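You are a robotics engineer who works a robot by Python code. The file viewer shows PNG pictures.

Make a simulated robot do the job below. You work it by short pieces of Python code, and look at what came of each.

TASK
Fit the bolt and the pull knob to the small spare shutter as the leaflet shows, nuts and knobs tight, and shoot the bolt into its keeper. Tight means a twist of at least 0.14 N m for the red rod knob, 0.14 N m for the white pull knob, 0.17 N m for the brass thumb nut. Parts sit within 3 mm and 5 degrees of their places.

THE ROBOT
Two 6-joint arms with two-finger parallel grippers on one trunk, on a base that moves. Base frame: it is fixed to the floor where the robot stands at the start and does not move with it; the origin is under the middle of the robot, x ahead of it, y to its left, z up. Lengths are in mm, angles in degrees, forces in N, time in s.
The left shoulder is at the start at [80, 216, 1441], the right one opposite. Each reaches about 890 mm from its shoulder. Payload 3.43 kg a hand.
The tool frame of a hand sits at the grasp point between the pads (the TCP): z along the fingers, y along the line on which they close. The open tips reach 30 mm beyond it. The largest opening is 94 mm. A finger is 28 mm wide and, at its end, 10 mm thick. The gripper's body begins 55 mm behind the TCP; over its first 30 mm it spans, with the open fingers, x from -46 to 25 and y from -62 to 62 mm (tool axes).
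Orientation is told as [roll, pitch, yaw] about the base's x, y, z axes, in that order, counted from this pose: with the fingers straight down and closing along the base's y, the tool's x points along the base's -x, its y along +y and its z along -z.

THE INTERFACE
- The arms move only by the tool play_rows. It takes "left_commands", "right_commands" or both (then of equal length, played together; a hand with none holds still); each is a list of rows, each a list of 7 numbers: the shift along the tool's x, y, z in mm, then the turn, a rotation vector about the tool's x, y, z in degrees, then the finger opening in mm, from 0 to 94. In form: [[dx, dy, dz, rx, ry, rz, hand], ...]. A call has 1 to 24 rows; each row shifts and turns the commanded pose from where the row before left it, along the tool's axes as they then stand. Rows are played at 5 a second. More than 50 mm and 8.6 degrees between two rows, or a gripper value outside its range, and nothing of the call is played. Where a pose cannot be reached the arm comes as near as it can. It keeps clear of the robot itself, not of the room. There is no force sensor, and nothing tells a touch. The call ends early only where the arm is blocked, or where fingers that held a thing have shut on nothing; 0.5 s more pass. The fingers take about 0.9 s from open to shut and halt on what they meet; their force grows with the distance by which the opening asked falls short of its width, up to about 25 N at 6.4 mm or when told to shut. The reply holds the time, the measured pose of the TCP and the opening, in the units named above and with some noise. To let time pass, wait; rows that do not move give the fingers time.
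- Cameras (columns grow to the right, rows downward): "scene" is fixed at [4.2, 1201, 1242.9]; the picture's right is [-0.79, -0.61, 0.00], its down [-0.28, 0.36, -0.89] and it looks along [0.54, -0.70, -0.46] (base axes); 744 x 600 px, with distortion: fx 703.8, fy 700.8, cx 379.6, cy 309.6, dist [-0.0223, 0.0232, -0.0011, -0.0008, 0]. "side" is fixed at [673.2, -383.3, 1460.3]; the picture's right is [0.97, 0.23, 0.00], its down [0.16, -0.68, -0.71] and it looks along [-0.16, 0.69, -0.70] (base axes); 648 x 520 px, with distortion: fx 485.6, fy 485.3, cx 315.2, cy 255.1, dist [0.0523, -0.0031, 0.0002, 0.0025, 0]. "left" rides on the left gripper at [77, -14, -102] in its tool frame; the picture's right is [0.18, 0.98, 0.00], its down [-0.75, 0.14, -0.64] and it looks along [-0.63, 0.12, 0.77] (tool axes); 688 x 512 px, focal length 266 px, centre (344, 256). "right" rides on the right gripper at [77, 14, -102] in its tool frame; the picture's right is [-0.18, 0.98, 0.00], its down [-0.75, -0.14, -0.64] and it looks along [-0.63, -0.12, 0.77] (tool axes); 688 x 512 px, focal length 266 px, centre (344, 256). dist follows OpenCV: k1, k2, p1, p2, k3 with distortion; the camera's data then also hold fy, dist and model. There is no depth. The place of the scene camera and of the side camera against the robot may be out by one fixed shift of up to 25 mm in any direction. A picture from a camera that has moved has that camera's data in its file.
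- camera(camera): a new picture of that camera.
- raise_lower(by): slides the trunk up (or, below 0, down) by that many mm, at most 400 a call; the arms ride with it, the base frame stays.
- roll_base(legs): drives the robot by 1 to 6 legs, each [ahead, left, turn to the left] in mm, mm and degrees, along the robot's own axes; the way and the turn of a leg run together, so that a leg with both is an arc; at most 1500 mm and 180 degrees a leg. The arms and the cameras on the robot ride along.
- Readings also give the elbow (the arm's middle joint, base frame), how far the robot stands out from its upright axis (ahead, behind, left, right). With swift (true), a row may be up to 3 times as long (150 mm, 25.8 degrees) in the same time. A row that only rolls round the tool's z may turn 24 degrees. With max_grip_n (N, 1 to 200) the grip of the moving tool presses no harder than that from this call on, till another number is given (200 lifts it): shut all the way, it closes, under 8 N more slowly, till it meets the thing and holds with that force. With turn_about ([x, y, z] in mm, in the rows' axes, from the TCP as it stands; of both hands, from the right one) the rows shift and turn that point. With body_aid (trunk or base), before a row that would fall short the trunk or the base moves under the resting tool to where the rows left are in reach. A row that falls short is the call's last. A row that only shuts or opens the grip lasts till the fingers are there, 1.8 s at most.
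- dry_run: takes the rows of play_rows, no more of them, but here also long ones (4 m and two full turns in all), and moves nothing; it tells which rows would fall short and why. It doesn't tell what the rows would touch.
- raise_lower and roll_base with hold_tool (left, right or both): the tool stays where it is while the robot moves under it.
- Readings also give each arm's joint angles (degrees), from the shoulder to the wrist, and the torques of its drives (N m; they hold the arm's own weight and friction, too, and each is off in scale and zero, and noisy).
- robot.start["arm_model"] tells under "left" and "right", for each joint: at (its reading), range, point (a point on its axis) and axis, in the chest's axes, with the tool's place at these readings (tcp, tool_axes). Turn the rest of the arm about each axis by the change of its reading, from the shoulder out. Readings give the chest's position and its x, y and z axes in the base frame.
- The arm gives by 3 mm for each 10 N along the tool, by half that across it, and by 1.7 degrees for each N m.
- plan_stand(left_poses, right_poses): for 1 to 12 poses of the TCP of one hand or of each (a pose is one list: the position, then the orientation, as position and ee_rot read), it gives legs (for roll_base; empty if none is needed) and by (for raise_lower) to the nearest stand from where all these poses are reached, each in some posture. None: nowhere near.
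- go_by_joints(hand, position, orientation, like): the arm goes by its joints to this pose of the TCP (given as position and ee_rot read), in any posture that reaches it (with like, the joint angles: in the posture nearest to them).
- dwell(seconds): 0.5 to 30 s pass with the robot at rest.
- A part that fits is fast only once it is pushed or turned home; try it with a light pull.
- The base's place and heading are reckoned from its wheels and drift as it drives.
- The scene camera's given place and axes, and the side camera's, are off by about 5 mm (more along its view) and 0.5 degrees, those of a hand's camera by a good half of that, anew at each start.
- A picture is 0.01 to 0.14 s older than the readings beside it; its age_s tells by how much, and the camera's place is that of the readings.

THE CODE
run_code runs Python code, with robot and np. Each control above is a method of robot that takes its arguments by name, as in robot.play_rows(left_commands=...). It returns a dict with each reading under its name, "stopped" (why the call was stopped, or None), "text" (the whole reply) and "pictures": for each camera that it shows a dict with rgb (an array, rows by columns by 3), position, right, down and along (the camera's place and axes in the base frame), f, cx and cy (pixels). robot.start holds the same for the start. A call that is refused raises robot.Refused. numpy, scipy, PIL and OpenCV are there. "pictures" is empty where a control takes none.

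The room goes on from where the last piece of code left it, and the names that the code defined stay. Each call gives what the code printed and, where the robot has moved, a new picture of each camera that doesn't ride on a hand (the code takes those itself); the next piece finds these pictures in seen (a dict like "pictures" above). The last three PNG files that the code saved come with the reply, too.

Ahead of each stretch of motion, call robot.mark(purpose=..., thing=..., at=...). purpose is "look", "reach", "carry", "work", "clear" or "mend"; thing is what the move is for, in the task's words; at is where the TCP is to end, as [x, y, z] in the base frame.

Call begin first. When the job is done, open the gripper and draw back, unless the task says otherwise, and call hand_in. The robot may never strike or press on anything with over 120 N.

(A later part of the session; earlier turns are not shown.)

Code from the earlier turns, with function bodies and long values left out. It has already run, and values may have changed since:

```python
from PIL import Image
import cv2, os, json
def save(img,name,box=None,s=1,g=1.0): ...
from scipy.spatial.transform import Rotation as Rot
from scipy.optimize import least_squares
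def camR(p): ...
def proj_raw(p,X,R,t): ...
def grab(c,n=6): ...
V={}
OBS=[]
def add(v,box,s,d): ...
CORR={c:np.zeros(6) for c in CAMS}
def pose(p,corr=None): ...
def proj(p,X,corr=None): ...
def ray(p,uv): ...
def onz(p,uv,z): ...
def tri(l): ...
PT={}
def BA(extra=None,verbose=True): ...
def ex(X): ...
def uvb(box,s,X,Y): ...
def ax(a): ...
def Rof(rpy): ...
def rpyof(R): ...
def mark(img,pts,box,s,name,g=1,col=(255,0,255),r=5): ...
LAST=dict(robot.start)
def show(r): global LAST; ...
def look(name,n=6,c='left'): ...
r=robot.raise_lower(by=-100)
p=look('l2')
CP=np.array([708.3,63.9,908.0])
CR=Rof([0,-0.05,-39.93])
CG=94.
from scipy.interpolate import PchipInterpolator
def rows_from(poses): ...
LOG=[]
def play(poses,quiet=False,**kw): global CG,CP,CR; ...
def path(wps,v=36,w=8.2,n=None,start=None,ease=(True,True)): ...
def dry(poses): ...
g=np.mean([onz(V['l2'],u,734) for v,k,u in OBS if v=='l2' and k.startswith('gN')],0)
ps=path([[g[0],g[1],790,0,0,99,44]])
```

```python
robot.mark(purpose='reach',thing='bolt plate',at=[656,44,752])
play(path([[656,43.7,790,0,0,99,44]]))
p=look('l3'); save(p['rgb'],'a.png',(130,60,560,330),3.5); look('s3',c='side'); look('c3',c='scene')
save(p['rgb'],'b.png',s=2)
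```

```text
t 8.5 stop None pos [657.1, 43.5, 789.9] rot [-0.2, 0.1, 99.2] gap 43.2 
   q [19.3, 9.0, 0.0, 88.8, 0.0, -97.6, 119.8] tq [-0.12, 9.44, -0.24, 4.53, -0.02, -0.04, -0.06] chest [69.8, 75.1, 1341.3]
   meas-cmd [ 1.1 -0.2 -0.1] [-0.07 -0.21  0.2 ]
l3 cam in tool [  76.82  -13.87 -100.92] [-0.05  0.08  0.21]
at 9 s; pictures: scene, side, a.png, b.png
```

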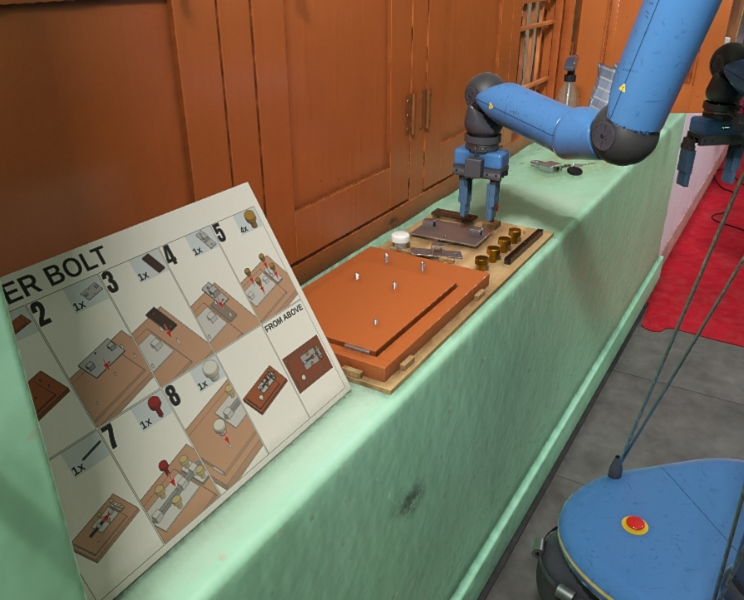

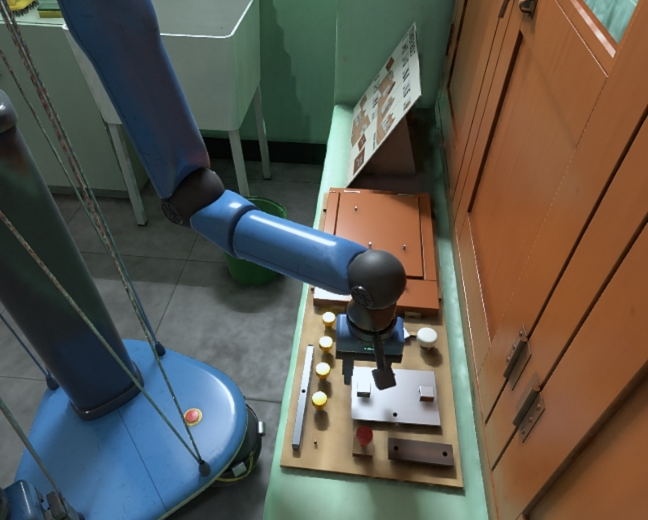

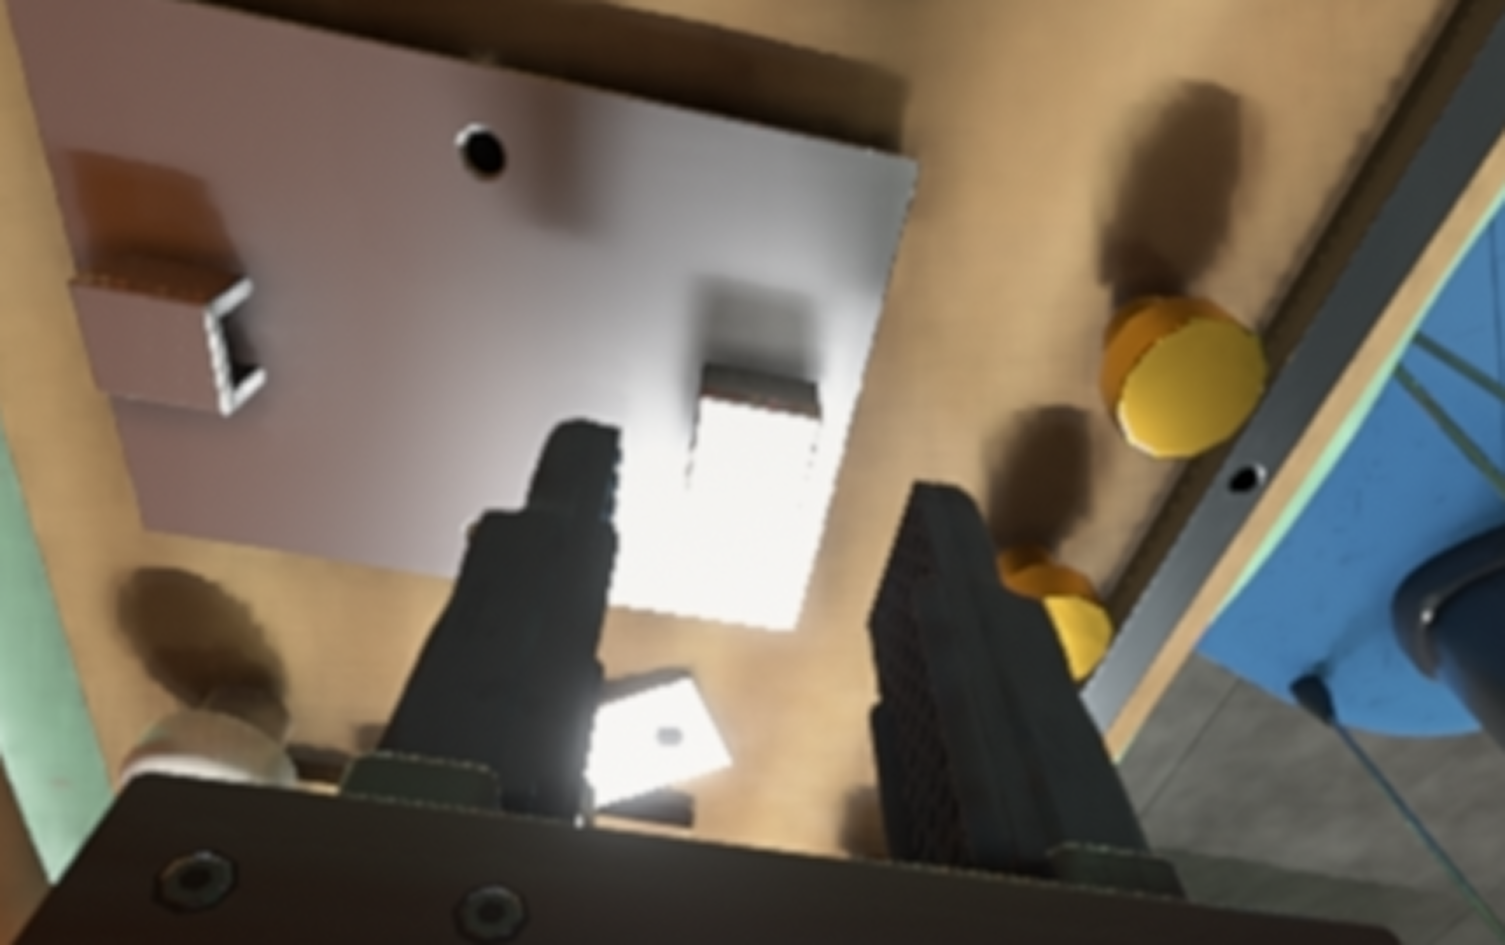

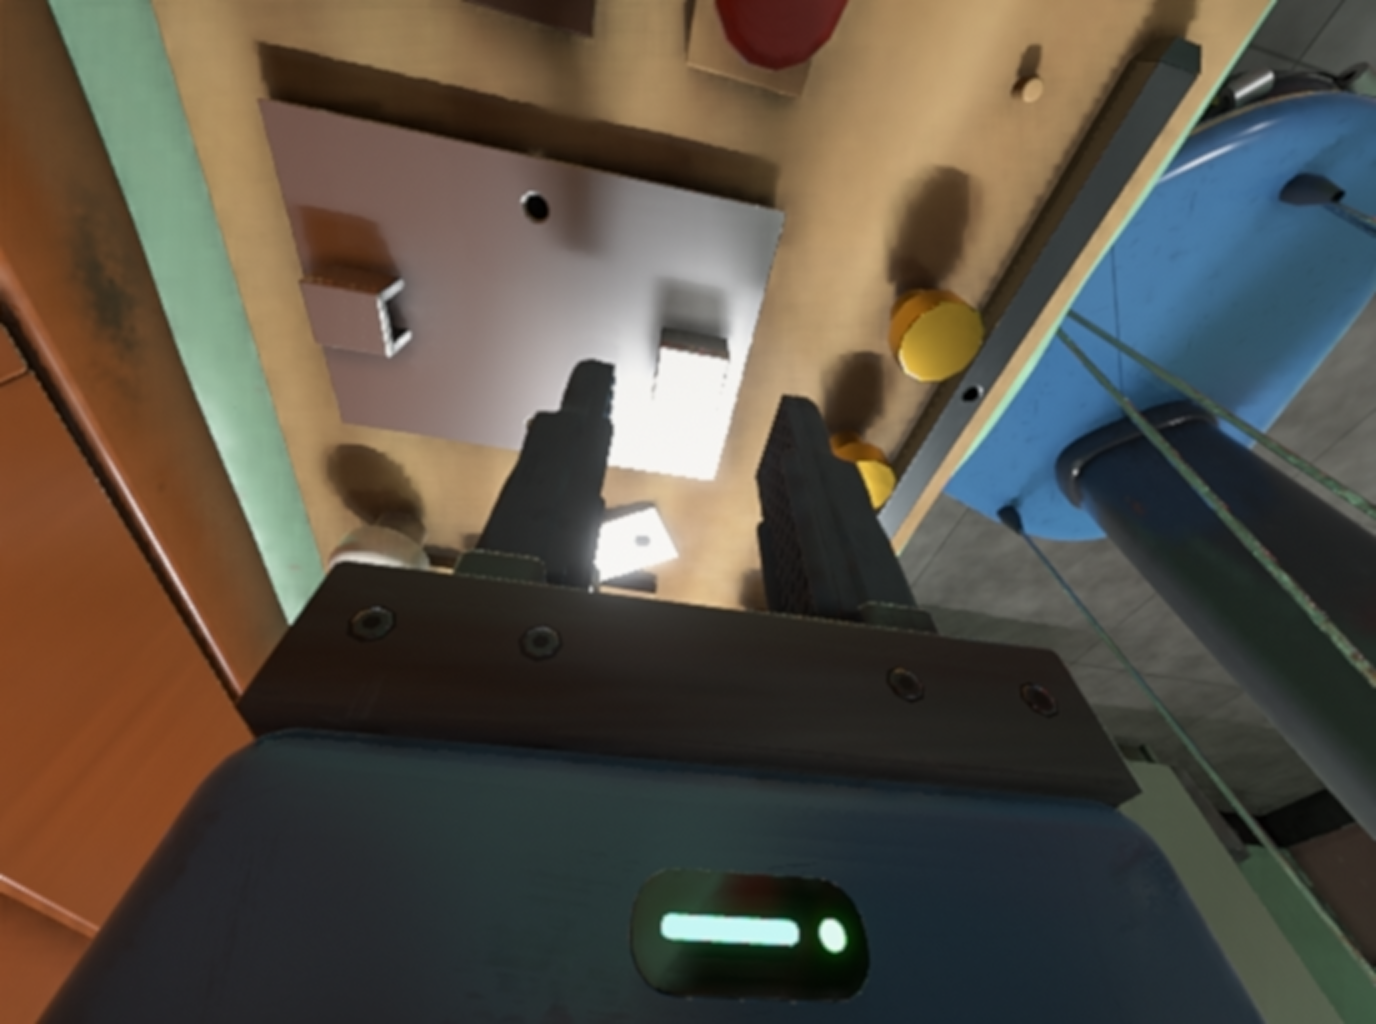

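```python
add('l3',(130,60),3.5,dict(pNM=(918,159),pNP=(797,632),pFP=(145,528),phM=(482,152),gNNM=(820,418),gNFM=(700,395),gFFM=(70,282),gFNM=(207,306),gFNP=(225,415),gFFP=(98,392),n4=(1191,389),rh=(1246,479),khN=(670,736),kNM=(692,676),kNP=(733,764)))
add('l3',(0,0),2,dict(pFM=(259,98),peg=(1031,91)))
M0=camR(dict(right=np.array([.18,.98,0]),down=np.array([-.75,.14,-.64]),along=np.array([-.63,.12,.77])))
M0=Rot.from_matrix([V[k]['Rt'].T@camR(V[k]) for k in('left0','l1','l2','l3')]).mean().as_matrix(); m0=np.array([76.7,-14.2,-101.2])
def toolpose(p):
    R2=camR(p)@M0.T; R=Rot.from_matrix([p['Rt'],R2]).mean().as_matrix()
    return R,(p['tcp']+p['position']-R@m0)/2
for k in('left0','l1','l2','l3'): V[k]['T']=toolpose(V[k]); V[k]['d']=np.zeros(6)
V['left0']['old']=V['right0']['old']=True
V['scene0']['hand']='left0'; V['s3']['hand']=V['c3']['hand']='l3'
def rv(x): return Rot.from_rotvec(np.radians(x)).as_matrix()
CORR['base']=np.zeros(3); CORR['fing']=np.zeros(3); CORR['f']=np.zeros(1)
def tool(p,corr=None):
    c=corr or CORR; R,t=p['T']; d=p['d']; R=rv(d[3:])@R; t=t+d[:3]
    if p.get('old'): B=rv([0,0,c['base'][2]]); R=B@R; t=B@t+np.r_[c['base'][:2],0]
    return R,t
def mount(corr=None):
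    c=(corr or CORR)['left']; return M0@rv(c[3:]), m0+c[:3]
def pose(p,corr=None):
    C=corr or CORR
    if p['cam']=='left':
        R,t=tool(p,C); M,m=mount(C); return R@M,t+R@m
    c=C[p['cam']]; R=camR(p); R,t=R@rv(c[3:]),p['position']+c[:3]
    if p.get('old'): B=rv([0,0,C['base'][2]]); R=B@R; t=B@t+np.r_[C['base'][:2],0]
    return R,t
for c in ('scene','side','right'): CORR[c][:3]=camR(V[c+'0'])@CORR[c][:3]
CORR['left']=np.zeros(6)
FOBS=[]
def addf(v,box,s,l):
    for sx,sy,q in l: FOBS.append((v,sx,sy,uvb(box,s,*q)))
addf('left0',(170,150),4,[(1,-1,(352,92)),(1,1,(1068,220)),(-1,1,(995,370)),(-1,-1,(352,275))])
addf('l3',(130,60),3.5,[(1,-1,(622,428)),(1,1,(915,482)),(-1,1,(868,625))])
addf('scene0',(405,0),7,[(-1,-1,(425,1047)),(1,-1,(553,1066))])
def tipw(h,sx,sy,C=None):
    C=C or CORR; R,t=tool(h,C); a,e,z=C['fing']
    return t+R@np.array([sx*(13+a),sy*(h['gap']+e)/2,30+z])
PRI=dict(scene=[15,15,15,.5,.5,.5],side=[15,15,15,.5,.5,.5],left=[2.5,2.5,2.5,.3,.3,.3],right=[2.5,2.5,2.5,.35,.35,.35],base=[4,4,.7],fing=[1,1,.5])
def BA(extra=None,verbose=True):
    seen_={}
    for v,k,u in OBS: seen_.setdefault(k,set()).add(v)
    names=sorted(k for k in seen_ if len(seen_[k])>1); idx={k:i for i,k in enumerate(names)}
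    byv={}
    for v,k,u in OBS:
        if k in idx: byv.setdefault(v,[]).append((idx[k],u))
    hv=[v for v in byv if V[v]['cam']=='left']
    keys=list(PRI); off=np.cumsum([0]+[len(PRI[k]) for k in keys]); o2=off[-1]+6*len(hv)
    x0=np.concatenate([CORR[c] for c in keys]+[V[v]['d'] for v in hv]+[tri([(V[v],u) for v,kk,u in OBS if kk==k]) for k in names])
    def f(x,det=False):
        C={c:x[off[i]:off[i+1]] for i,c in enumerate(keys)}; X=x[o2:].reshape(-1,3); r=[];D=[]
        for i,v in enumerate(hv): V[v]['d']=x[off[-1]+6*i:off[-1]+6*i+6].copy(); r.append(V[v]['d']/np.array([.4,.4,.4,.08,.08,.08]))
        for v,l in byv.items():
            e=proj(V[v],X[[i for i,u in l]],C)-np.array([u for i,u in l]); r.append(e.ravel()/0.4)
            if det: D+=[(v,names[i],ee) for (i,u),ee in zip(l,e)]
        for v,sx,sy,u in FOBS:
            e=proj(V[v],tipw(V[V[v].get('hand',v)],sx,sy,C),C)[0]-u; r.append(e/0.6); D.append((v,('F',sx,sy),e))
        if det: return D
        for c in keys: r.append(C[c]/np.array(PRI[c]))
        if extra: r.append(np.array(extra({k:X[i] for k,i in idx.items()})))
        return np.concatenate(r)
    s=least_squares(f,x0,loss='soft_l1',f_scale=2,max_nfev=25)
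    sd=np.sqrt(np.diag(np.linalg.inv(s.jac.T@s.jac)))
    for i,c in enumerate(keys): CORR[c]=s.x[off[i]:off[i+1]].copy(); print(c,CORR[c],sd[off[i]:off[i+1]])
    for k in names: PT[k]=s.x[o2:].reshape(-1,3)[idx[k]]
    D=f(s.x,True)
    for v in hv: print(v,V[v]['d'])
    if verbose: print('; '.join(f'{k} {PT[k]}' for k in names))
    print('rms',np.sqrt(np.mean([e@e for v,k,e in D])),[(v,k,e) for v,k,e in D if np.linalg.norm(e)>1.0])
BA(ex)
pts=lambda v,h:proj(V[v],[tipw(V[h],a,b) for a in(1,-1) for b in (1,-1)])
mark(V['c3']['rgb'],pts('c3','l3'),(440,170,530,250),12,'a.png',.7)
mark(V['s3']['rgb'],pts('s3','l3'),(325,340,415,420),12,'b.png',.7);
```

```text
scene [ 11.4   -4.28 -15.6    0.05   0.26  -0.18] [4.08 3.5  2.31 0.1  0.16 0.13]
side [  7.97   1.61 -16.48   0.31  -0.19   0.15] [3.   1.66 2.74 0.14 0.2  0.17]
left [-1.36 -0.72  2.09 -0.29 -0.04 -0.09] [0.51 0.34 0.71 0.11 0.11 0.11]
right [ 1.99  1.11  0.07 -0.24 -0.16 -0.55] [1.66 1.61 1.48 0.2  0.18 0.15]
base [ 0.39 -1.18  0.04] [1.19 1.66 0.11]
fing [ 0.56  1.51 -0.11] [0.17 0.41 0.49]
left0 [-0.04 -0.04  0.25 -0.08 -0.06 -0.02]
l2 [-0.21  0.25 -0.18  0.04  0.01  0.06]
l1 [ 0.2  -0.24  0.02 -0.02 -0.05  0.02]
l3 [-0.01 -0.   -0.07 -0.06  0.04 -0.09]
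bKF [699.17 282.62 731.21]; bKN [628.18 274.67 731.26]; cFM [804.56 -43.43 720.79]; cFP [801.5  -12.75 720.36]; cNM [711.43 -55.54 720.16]; cNP [707.19 -25.47 719.94]; chF [791.4  -30.52 721.99]; chN [719.91 -38.85 721.61]; fFM [767.83 240.52 730.68]; fNM [532.56 211.64 730.83]; fNP [489.22 564.57 730.97]; gFFM [770.54  52.3  733.05]; gFFP [766.11  68.69 736.14]; gFNM [749.26  48.01 734.82]; gFNP [745.12  64.59 738.01]; gNFM [669.77  35.32 734.38]; gNFP [665.91  52.7  736.16]; gNNM [648.83  32.64 733.38]; gNNP [646.41  47.98 721.96]; kFM [722.24 174.95 718.86]; kFP [702.69 199.6  718.51]; kNM [648.52 114.95 710.29]; kNP [628.47 139.43 710.52]; khF [702.8  179.22 719.59]; khN [646.96 134.21 712.05]; lFM [732.73 310.99 737.14]; lFP [701.14 568.95 736.95]; lNM [550.9  288.59 736.89]; lNP [519.02 545.64 737.06]; lkFM [687.6  153.65 735.27]; lkFP [675.03 171.07 729.09]; lkNM [672.74 141.49 729.18]; lkNP [660.57 161.4  715.52]; n1 [571.79 169.65 735.48]; n2 [578.74 114.52 735.37]; n3 [585.6   60.27 735.33]; n4 [591.72   5.9  735.26]; pFM [783.13  14.21 719.43]; pFP [768.65 108.85 718.18]; pNM [647.31  -7.57 717.96]; pNP [631.59  87.22 718.97]; peg [599.37 -53.11 715.29]; phM [713.58  15.06 719.25]; phP [701.75  86.17 719.48]; red [671.27 -44.38 756.63]; rh [561.33  20.67 720.62]; sKF [698.39 283.82 748.78]; sKN [627.93 274.55 749.31]; sPF [686.29 380.6  748.67]; sPN [615.32 372.12 748.96]; sW [566.03 484.48 745.54]; tNM [555.08 -98.07 706.34]; tNP [473.3  572.91 706.51]; white [749.17 169.86 737.36]
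rms 0.4646667803391877 [('side0', 'tNM', array([-0.53, -1.22])), ('side0', 'sW', array([-0.06,  1.01])), ('scene0', 'khN', array([-1.25, -0.49])), ('scene0', 'kFM', array([-1.23, -0.36])), ('l3', 'kNM', array([-1.12,  0.04])), ('left0', ('F', -1, 1), array([-0.15,  1.17])), ('l3', ('F', -1, 1), array([ 0.18, -1.18])), ('scene0', ('F', 1, -1), array([-1.01,  0.14]))]
at 9 s; pictures: a.png, b.png
```

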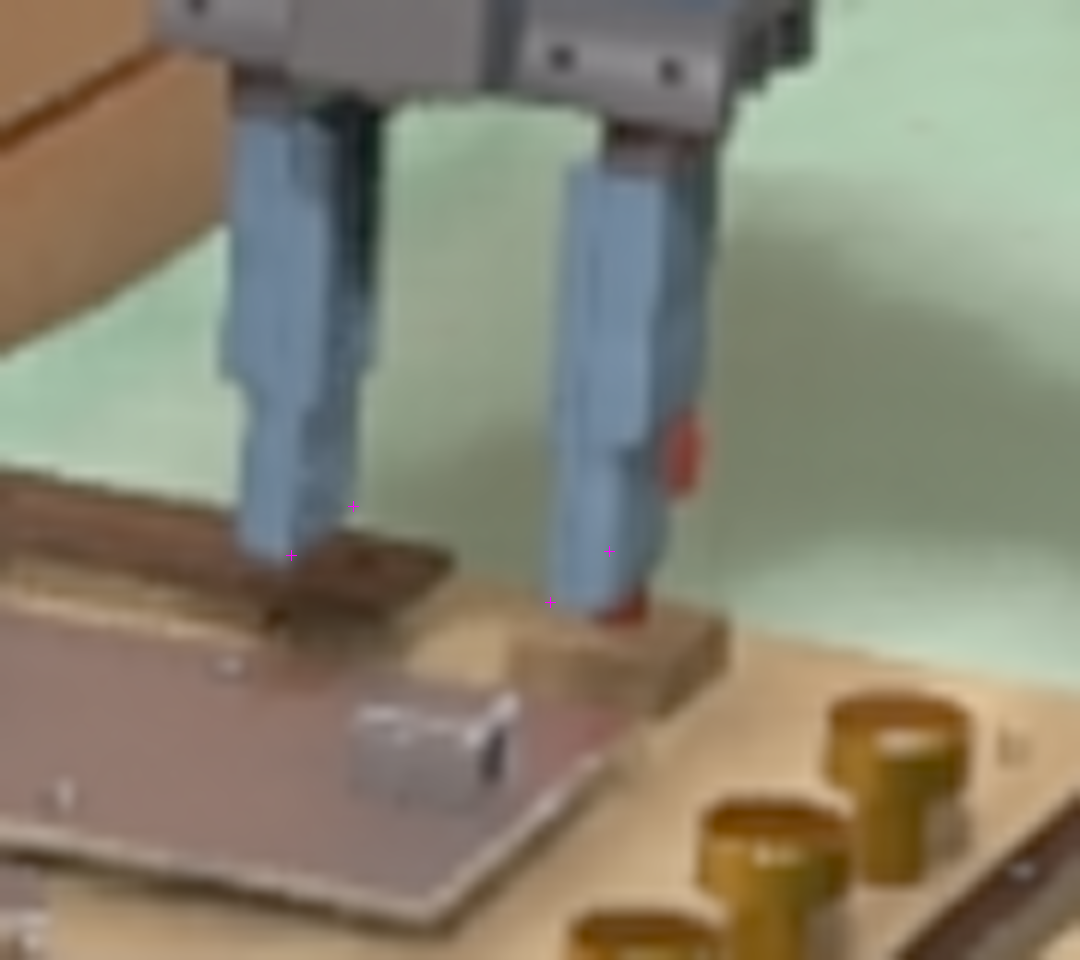

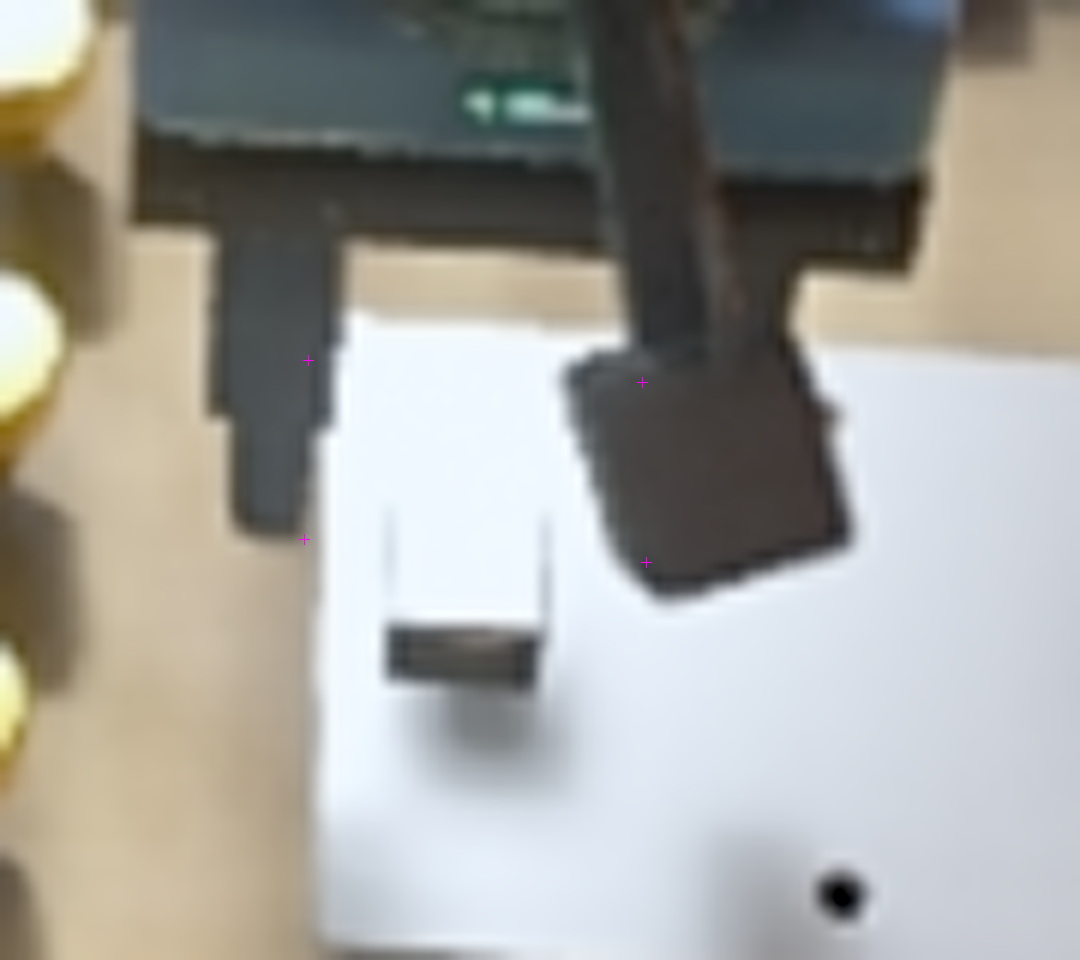

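```python
CP=CP+np.array([.8,-.15,.1]); CR=rv([-.05,-.1,.1])@CR
def grip(g,**kw): return play([(CP.copy(),CR.copy(),g)],**kw)
ps=path([[657.3,42.55,750.5,0,0,99.1,32]],v=10)
play(ps+[(ps[-1][0],ps[-1][1],0)])
p=look('l4'); save(p['rgb'],'a.png',(50,60,500,330),3.4); look('s4',c='side'); look('c4',c='scene')
save(V['c4']['rgb'],'b.png',(395,185,525,265),10,.7)
```

```text
t 10.5 stop None pos [657.3, 42.3, 750.5] rot [-0.1, 0.0, 99.1] gap 21.8 
   q [19.2, 9.6, 0.0, 80.8, 0.0, -90.5, 119.8] tq [0.29, 9.2, -0.2, 4.94, -0.03, 0.21, -0.02] chest [69.6, 75.1, 1341.3]
   meas-cmd [ 0.   -0.25  0.  ] [ 0.02 -0.1  -0.  ]
l4 cam in tool [  77.19  -16.07 -100.97] [-0.12  0.04  0.26]
at 11 s; pictures: scene, side, a.png, b.png
```

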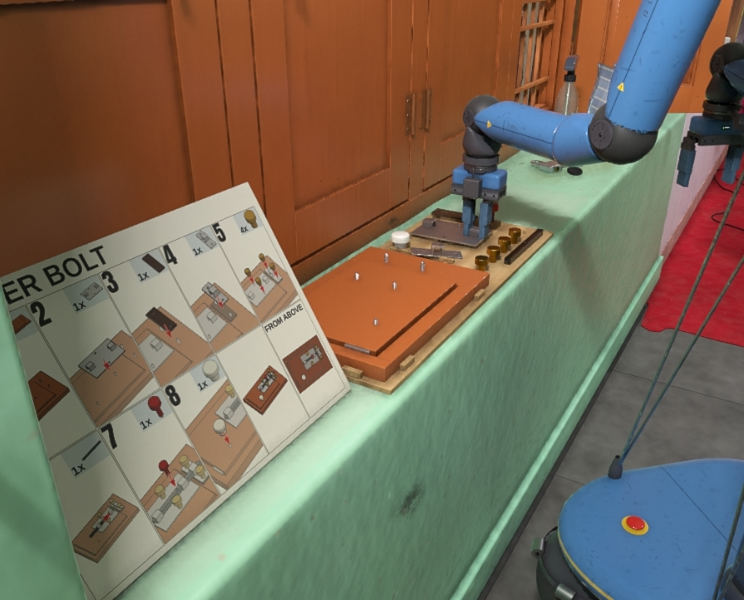

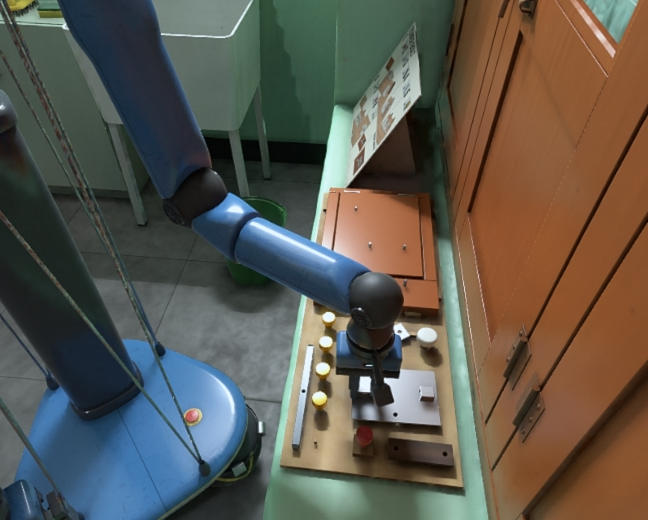

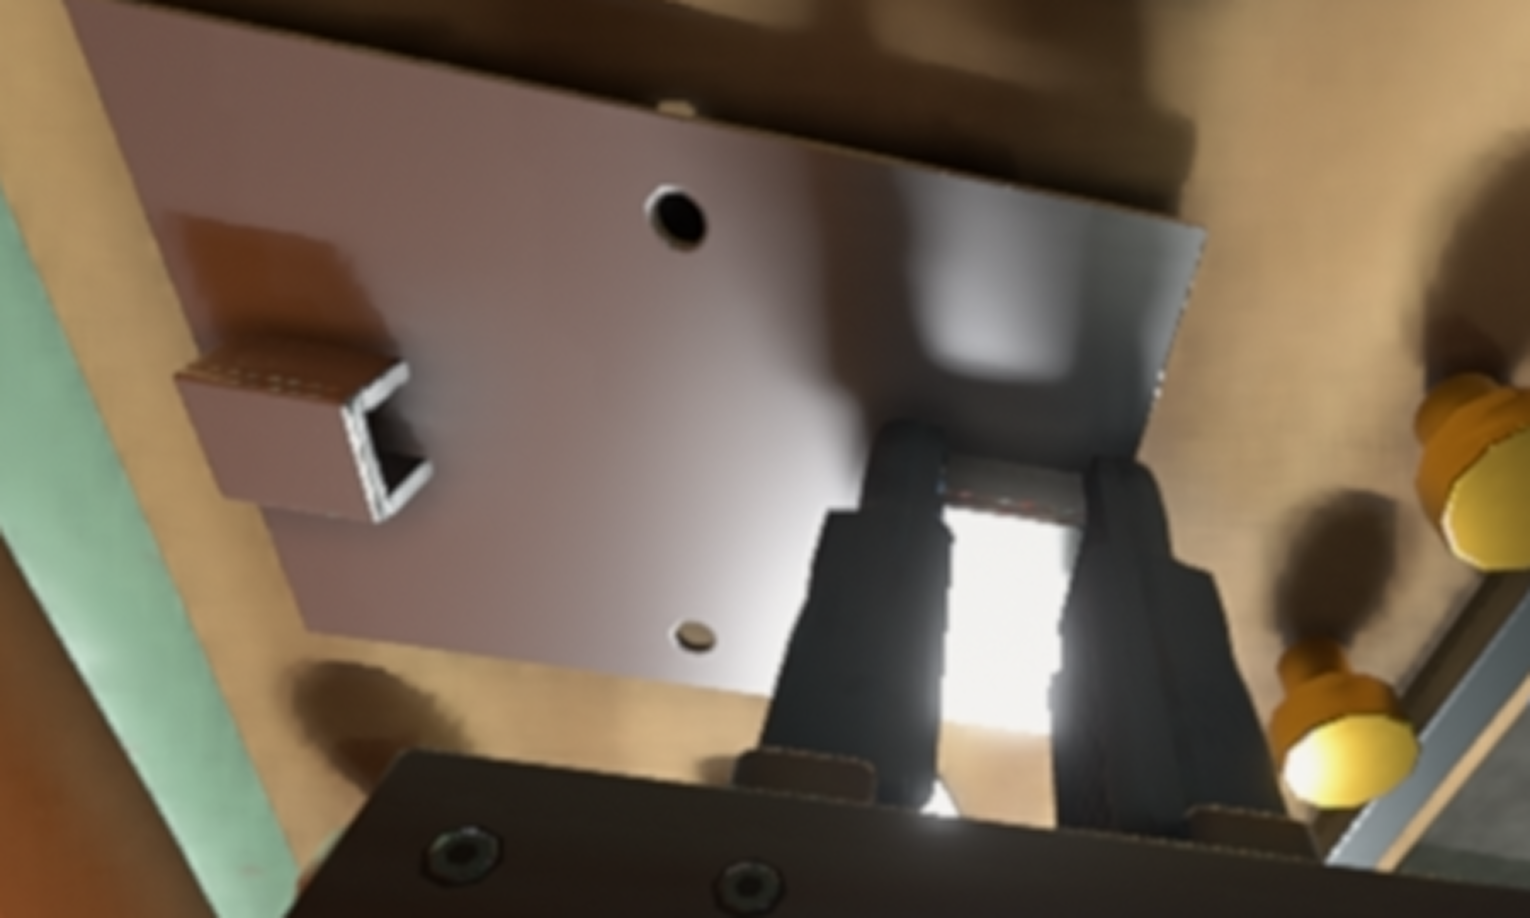

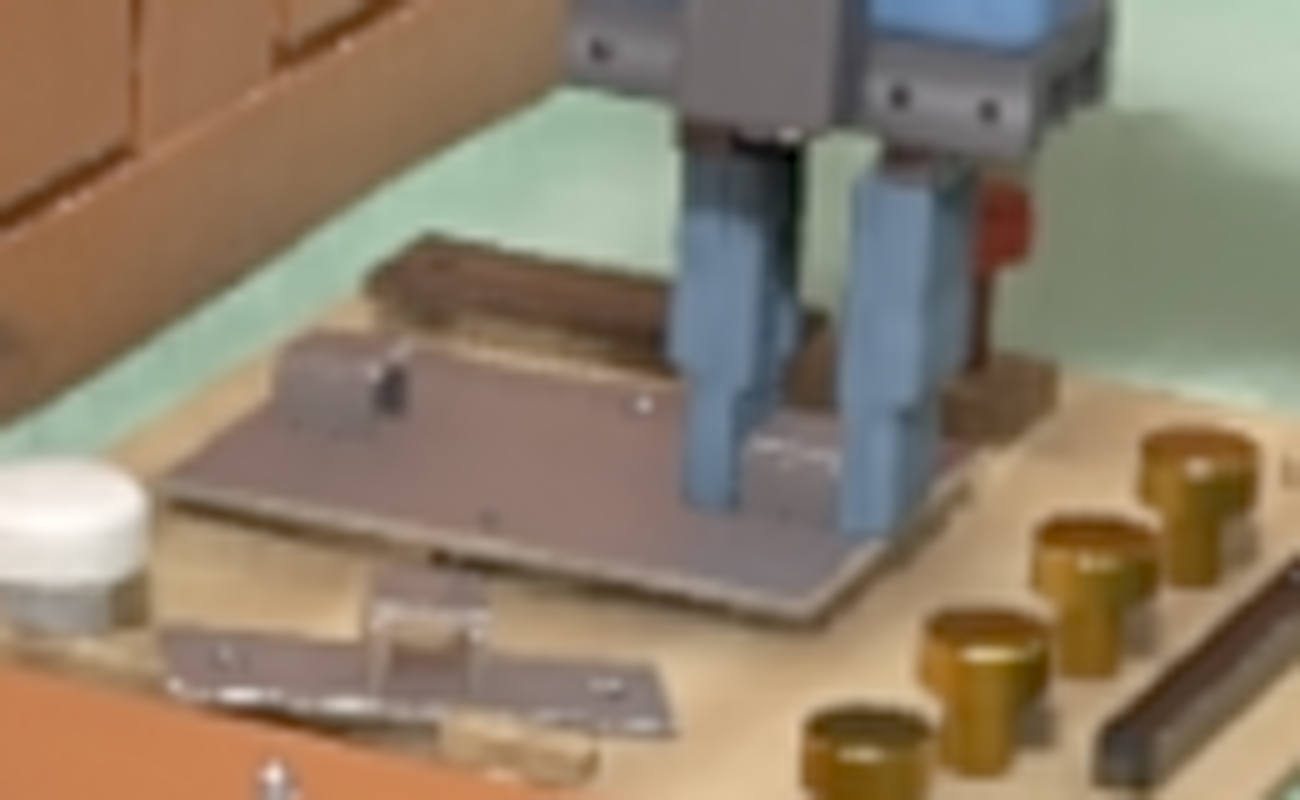

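```python
def look(name,n=6,c='left',free=True):
    p=grab(c,n); p['tcp']=np.array(LAST['left_position']); p['Rt']=Rof(LAST['left_ee_rot']); p['gap']=LAST['left_finger_gap']; p['cmd']=(CR.copy(),CP.copy()); V[name]=p
    if c=='left':
        R2=camR(p)@M0.T; w=[.45,.15,.4 if free else 1e-6]
        R=Rot.from_matrix([p['Rt'],R2,CR]).mean(w).as_matrix()
        p['T']=(R,np.average([p['tcp'],p['position']-R@m0,CP],0,w)); p['d']=np.zeros(6)
    return p
look('l4')
add('l4',(50,60),3.4,dict())
robot.mark(purpose='carry',thing='bolt plate',at=[644.7,427,771])
play(path([[657.3,43,785,0,0,99,0],[657,75,820,0,0,82,0],[657,300,828,0,0,8,0]]))
p=look('l5'); save(p['rgb'],'a.png',(50,60,500,330),3.4); save(p['rgb'],'b.png',(330,90,630,320),5);look('s5',c='side'); look('c5',c='scene')
save(V['c5']['rgb'],'c.png',(340,170,500,310),8,.7)
```

```text
t 14.9 stop None pos [658.2, 300.8, 830.0] rot [0.3, -0.1, 8.2] gap 21.8 
   q [55.8, 8.0, 0.0, 97.1, -0.3, -104.9, -7.8] tq [0.39, 10.35, -0.23, 5.42, 0.17, -0.12, 0.01] chest [68.7, 76.0, 1341.1]
   meas-cmd [1.2 0.8 2. ] [ 0.31 -0.06  0.2 ]
at 15 s; pictures: scene, side, a.png, b.png, c.png
```

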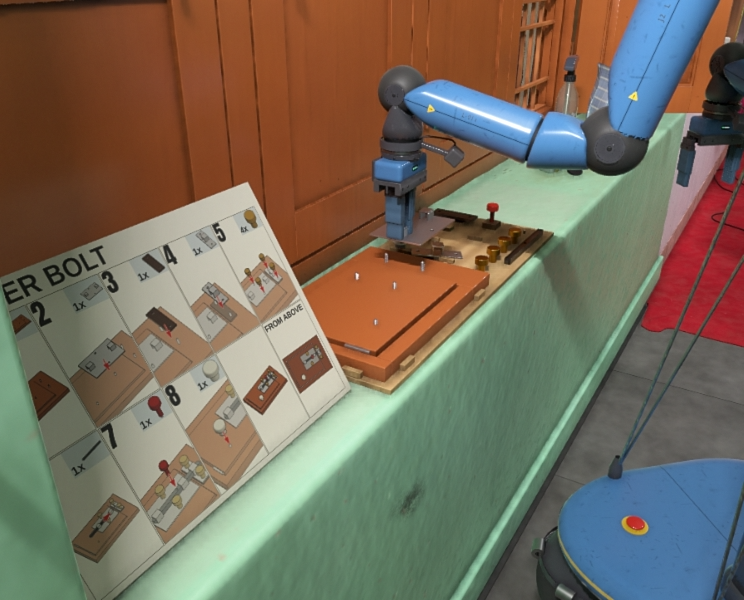

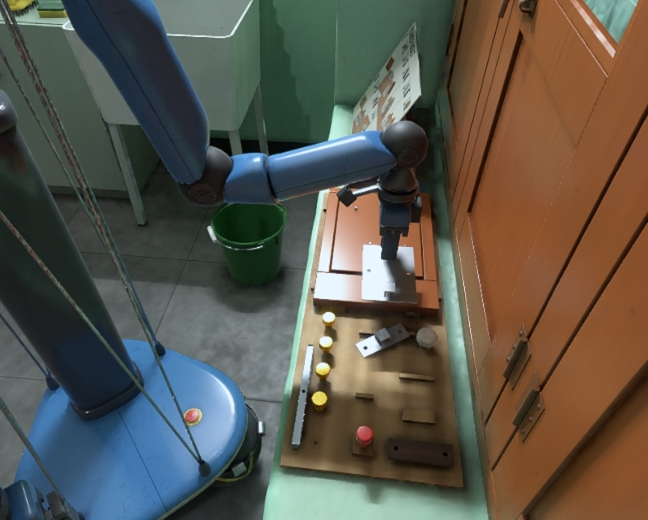

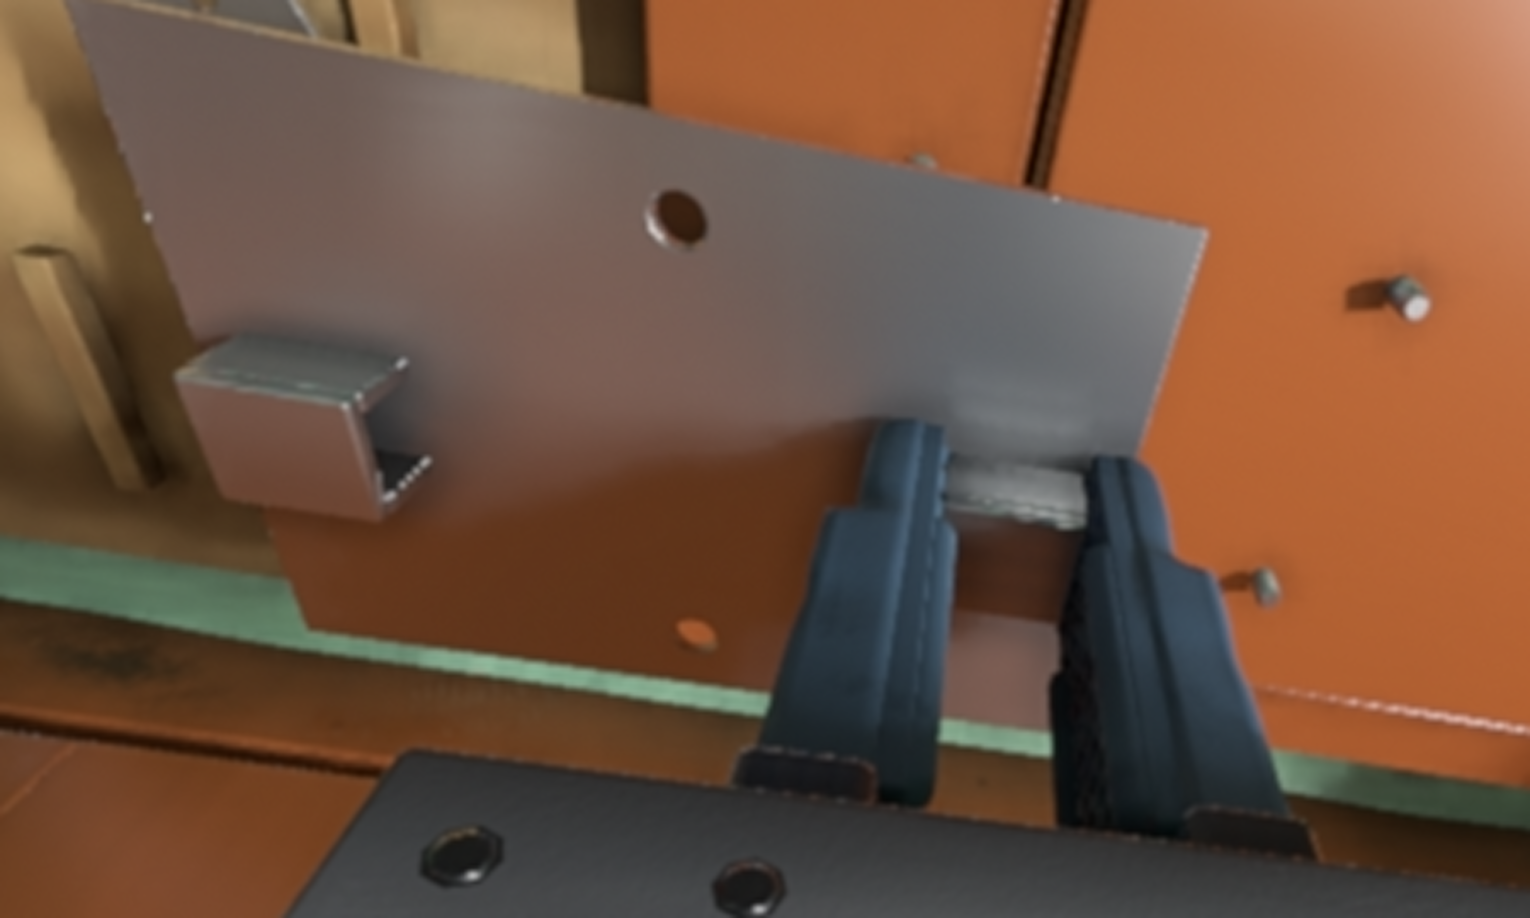

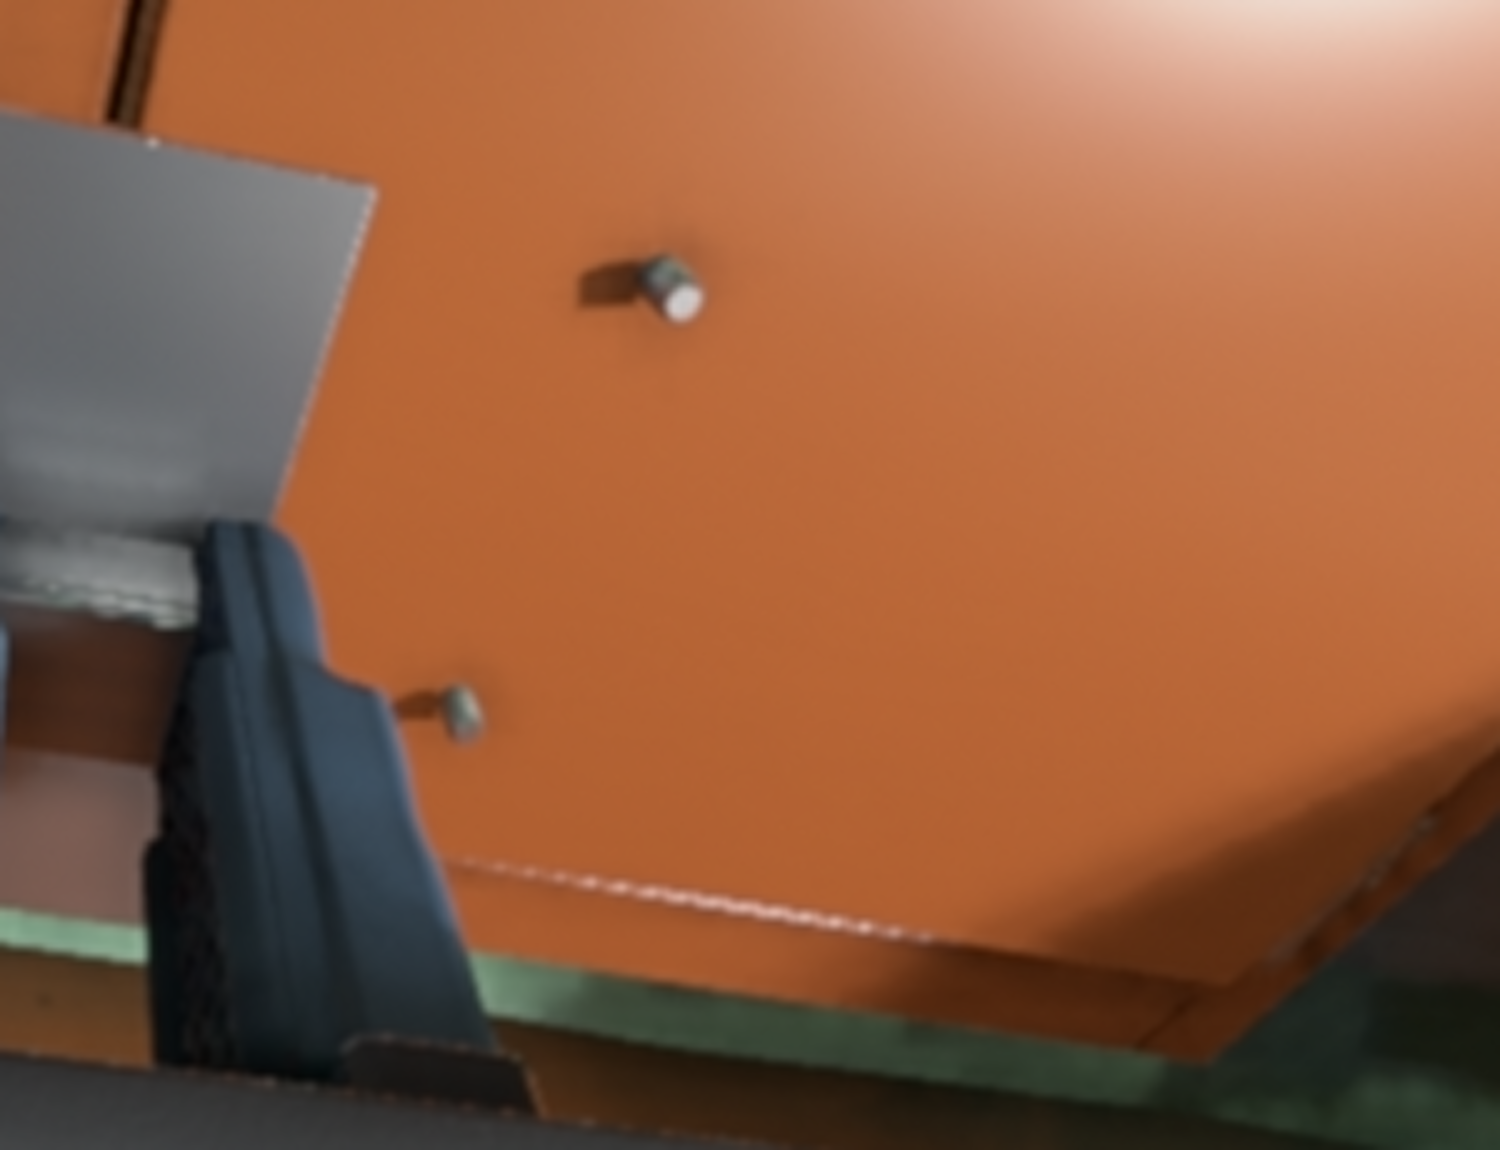

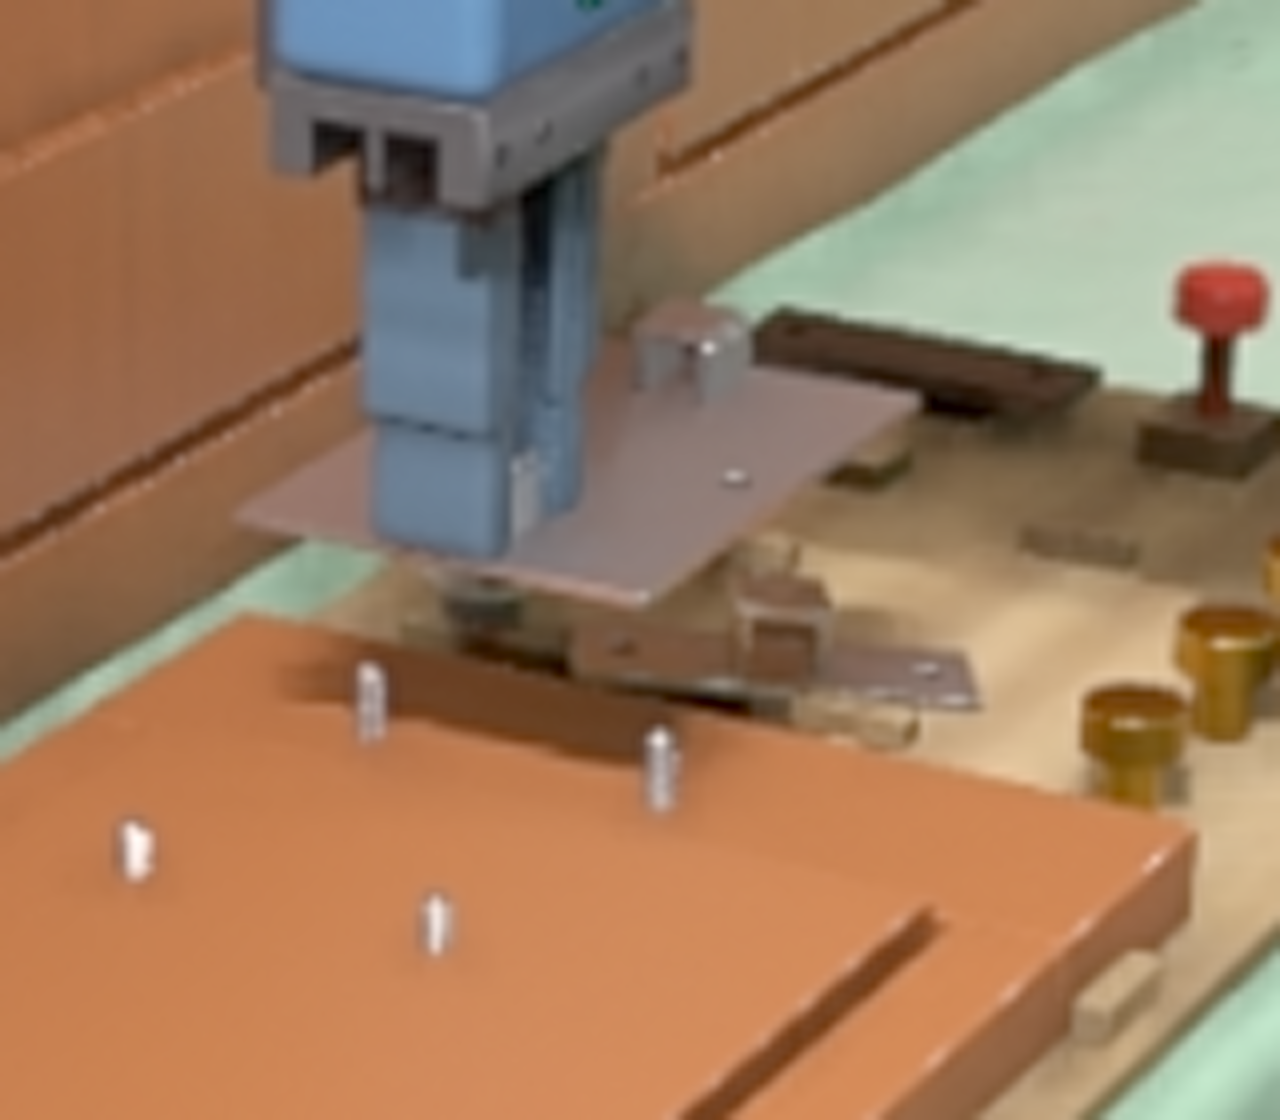

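```python
def tiles(items,name,half=14,s=16,g=1.0,cols=3):
    """items: (view, centre uv, [polylines in px])"""
    T=[];B=[]
    for p,c,pl in items:
        x0,y0=int(round(c[0]))-half,int(round(c[1]))-half; B.append((x0,y0))
        im=cv2.copyMakeBorder(np.asarray(p['rgb'],np.float32),200,200,200,200,cv2.BORDER_CONSTANT)
        a=cv2.resize(im[y0+200:y0+200+2*half,x0+200:x0+200+2*half],None,fx=s,fy=s,interpolation=cv2.INTER_CUBIC)
        a=np.ascontiguousarray((255*(np.clip(a,0,255)/255)**g).astype(np.uint8))
        for j,l in enumerate(pl):
            for q in (np.atleast_2d(l)-[x0,y0]+.5)*s-.5: cv2.circle(a,(int(round(q[0])),int(round(q[1]))),1,[(0,255,0),(0,255,255),(255,0,255),(255,255,0)][j%4],-1)
        T.append(a)
    while len(T)%cols: T.append(np.zeros_like(T[0]))
    Image.fromarray(np.vstack([np.hstack(T[i:i+cols]) for i in range(0,len(T),cols)])).save(name); print('boxes',B,'tile',2*half*s); return B
def circ(c,r,n=28,R=np.eye(3)):
    a=np.linspace(0,2*np.pi,n,endpoint=False); return np.array(c)+r*np.c_[np.cos(a),np.sin(a),0*a]@R.T
def ontool(p,uv,z):
    R,t=tool(p); o,d=ray(p,uv); o=R.T@(o-t); d=R.T@d; return o+d*(z-o[2])/d[2]
def t2w(p,X): R,t=tool(p); return np.array(X,float)@R.T+t
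def w2t(p,X): R,t=tool(p); return (np.array(X,float)-t)@R
add('l5',(330,90),5,dict(sPN=(682,301),sPF=(465,728),lFP=(1233,985)))
add('l5',(50,60),3.4,dict(q1=(1209,231),q2=(66,-3)))
add('c5',(340,170),8,dict(q1=(645,594),q2=(920,396)))
add('l4',(50,60),3.4,dict(n3=(1351,762)))
BA(ex,False)
p=V['l5']
for k in ['sPN','sPF','sKN','sKF','sW']: print(k,PT[k])
for k in ['q1','q2']: print(k,w2t(p,PT[k]))
for z in (30.5,31.5,32.5):
    h=[ontool(p,uvb((50,60),3.4,*q),z) for q in [(676,219),(695,636),(1209,231),(307,629)]]; print(z,h,np.linalg.norm(h[0]-h[1]))
h=[ontool(p,uvb((50,60),3.4,*q),31.5) for q in [(676,219),(695,636)]]
it=[(V[v],proj(V[v],t2w(V[v],x))[0],[proj(V[v],t2w(V[v],circ(x,3.75)))]) for v in('l4','l5') for x in h]
it+=[(p,proj(p,PT[k])[0],[proj(p,circ(PT[k],2.5)),proj(p,circ(np.r_[PT[k][:2],737],3))]) for k in('sPN','sPF')]
tiles(it,'a.png');
```

```text
scene [ 13.72  -7.25 -16.1    0.04   0.29  -0.2 ] [3.07 2.91 2.28 0.1  0.12 0.12]
side [  8.46   2.88 -17.73   0.3   -0.22   0.2 ] [2.84 1.54 2.68 0.14 0.17 0.15]
left [-1.5  -0.54  2.27 -0.27 -0.1  -0.07] [0.49 0.32 0.7  0.11 0.1  0.09]
right [ 2.09  2.28 -0.11 -0.21 -0.16 -0.51] [1.61 1.54 1.45 0.19 0.18 0.14]
base [ 1.22 -2.5   0.08] [1.04 1.46 0.1 ]
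fing [ 0.54  1.38 -0.12] [0.17 0.4  0.49]
left0 [-0.04 -0.08  0.21 -0.04 -0.05 -0.01]
l2 [-0.21  0.12 -0.16  0.03  0.01  0.08]
l1 [ 0.22 -0.31 -0.08 -0.03 -0.06  0.04]
l3 [-0.1  -0.04  0.22 -0.07  0.05 -0.09]
l5 [-0.11  0.22 -0.04 -0.02  0.01 -0.05]
l4 [ 0.17  0.03 -0.13 -0.   -0.01 -0.  ]
rms 0.466754701870236 [('side0', 'tNM', array([-0.58, -1.21])), ('scene0', 'khN', array([-1.26, -0.46])), ('scene0', 'kFM', array([-1.23, -0.35])), ('left0', 'sPN', array([-0.44,  1.02])), ('l3', 'kNM', array([-1.11,  0.07])), ('left0', ('F', -1, 1), array([-0.07,  1.15])), ('l3', ('F', -1, 1), array([ 0.17, -1.2 ]))]
sPN [616.17 370.69 749.18]
sPF [686.8  378.73 748.68]
sKN [628.07 273.8  749.89]
sKF [698.34 283.02 749.32]
sW [566.36 483.22 746.13]
q1 [47.57 18.33 29.91]
q2 [  47.12 -119.23   30.6 ]
30.5 [array([ 35.89, -51.1 ,  30.5 ]), array([-35.25, -50.76,  30.5 ]), array([47.44, 18.49, 30.5 ]), array([ -46.57, -119.67,   30.5 ])] 71.14159430816905
31.5 [array([ 35.58, -51.38,  31.5 ]), array([-36.11, -51.03,  31.5 ]), array([47.22, 18.75, 31.5 ]), array([ -47.51, -120.48,   31.5 ])] 71.69124060225727
32.5 [array([ 35.28, -51.66,  32.5 ]), array([-36.96, -51.31,  32.5 ]), array([47.01, 19.  , 32.5 ]), array([ -48.45, -121.29,   32.5 ])] 72.24088689634547
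boxes [(234, 110), (240, 233), (234, 110), (240, 233), (452, 136), (409, 221)] tile 448
at 15 s; pictures: a.png
```

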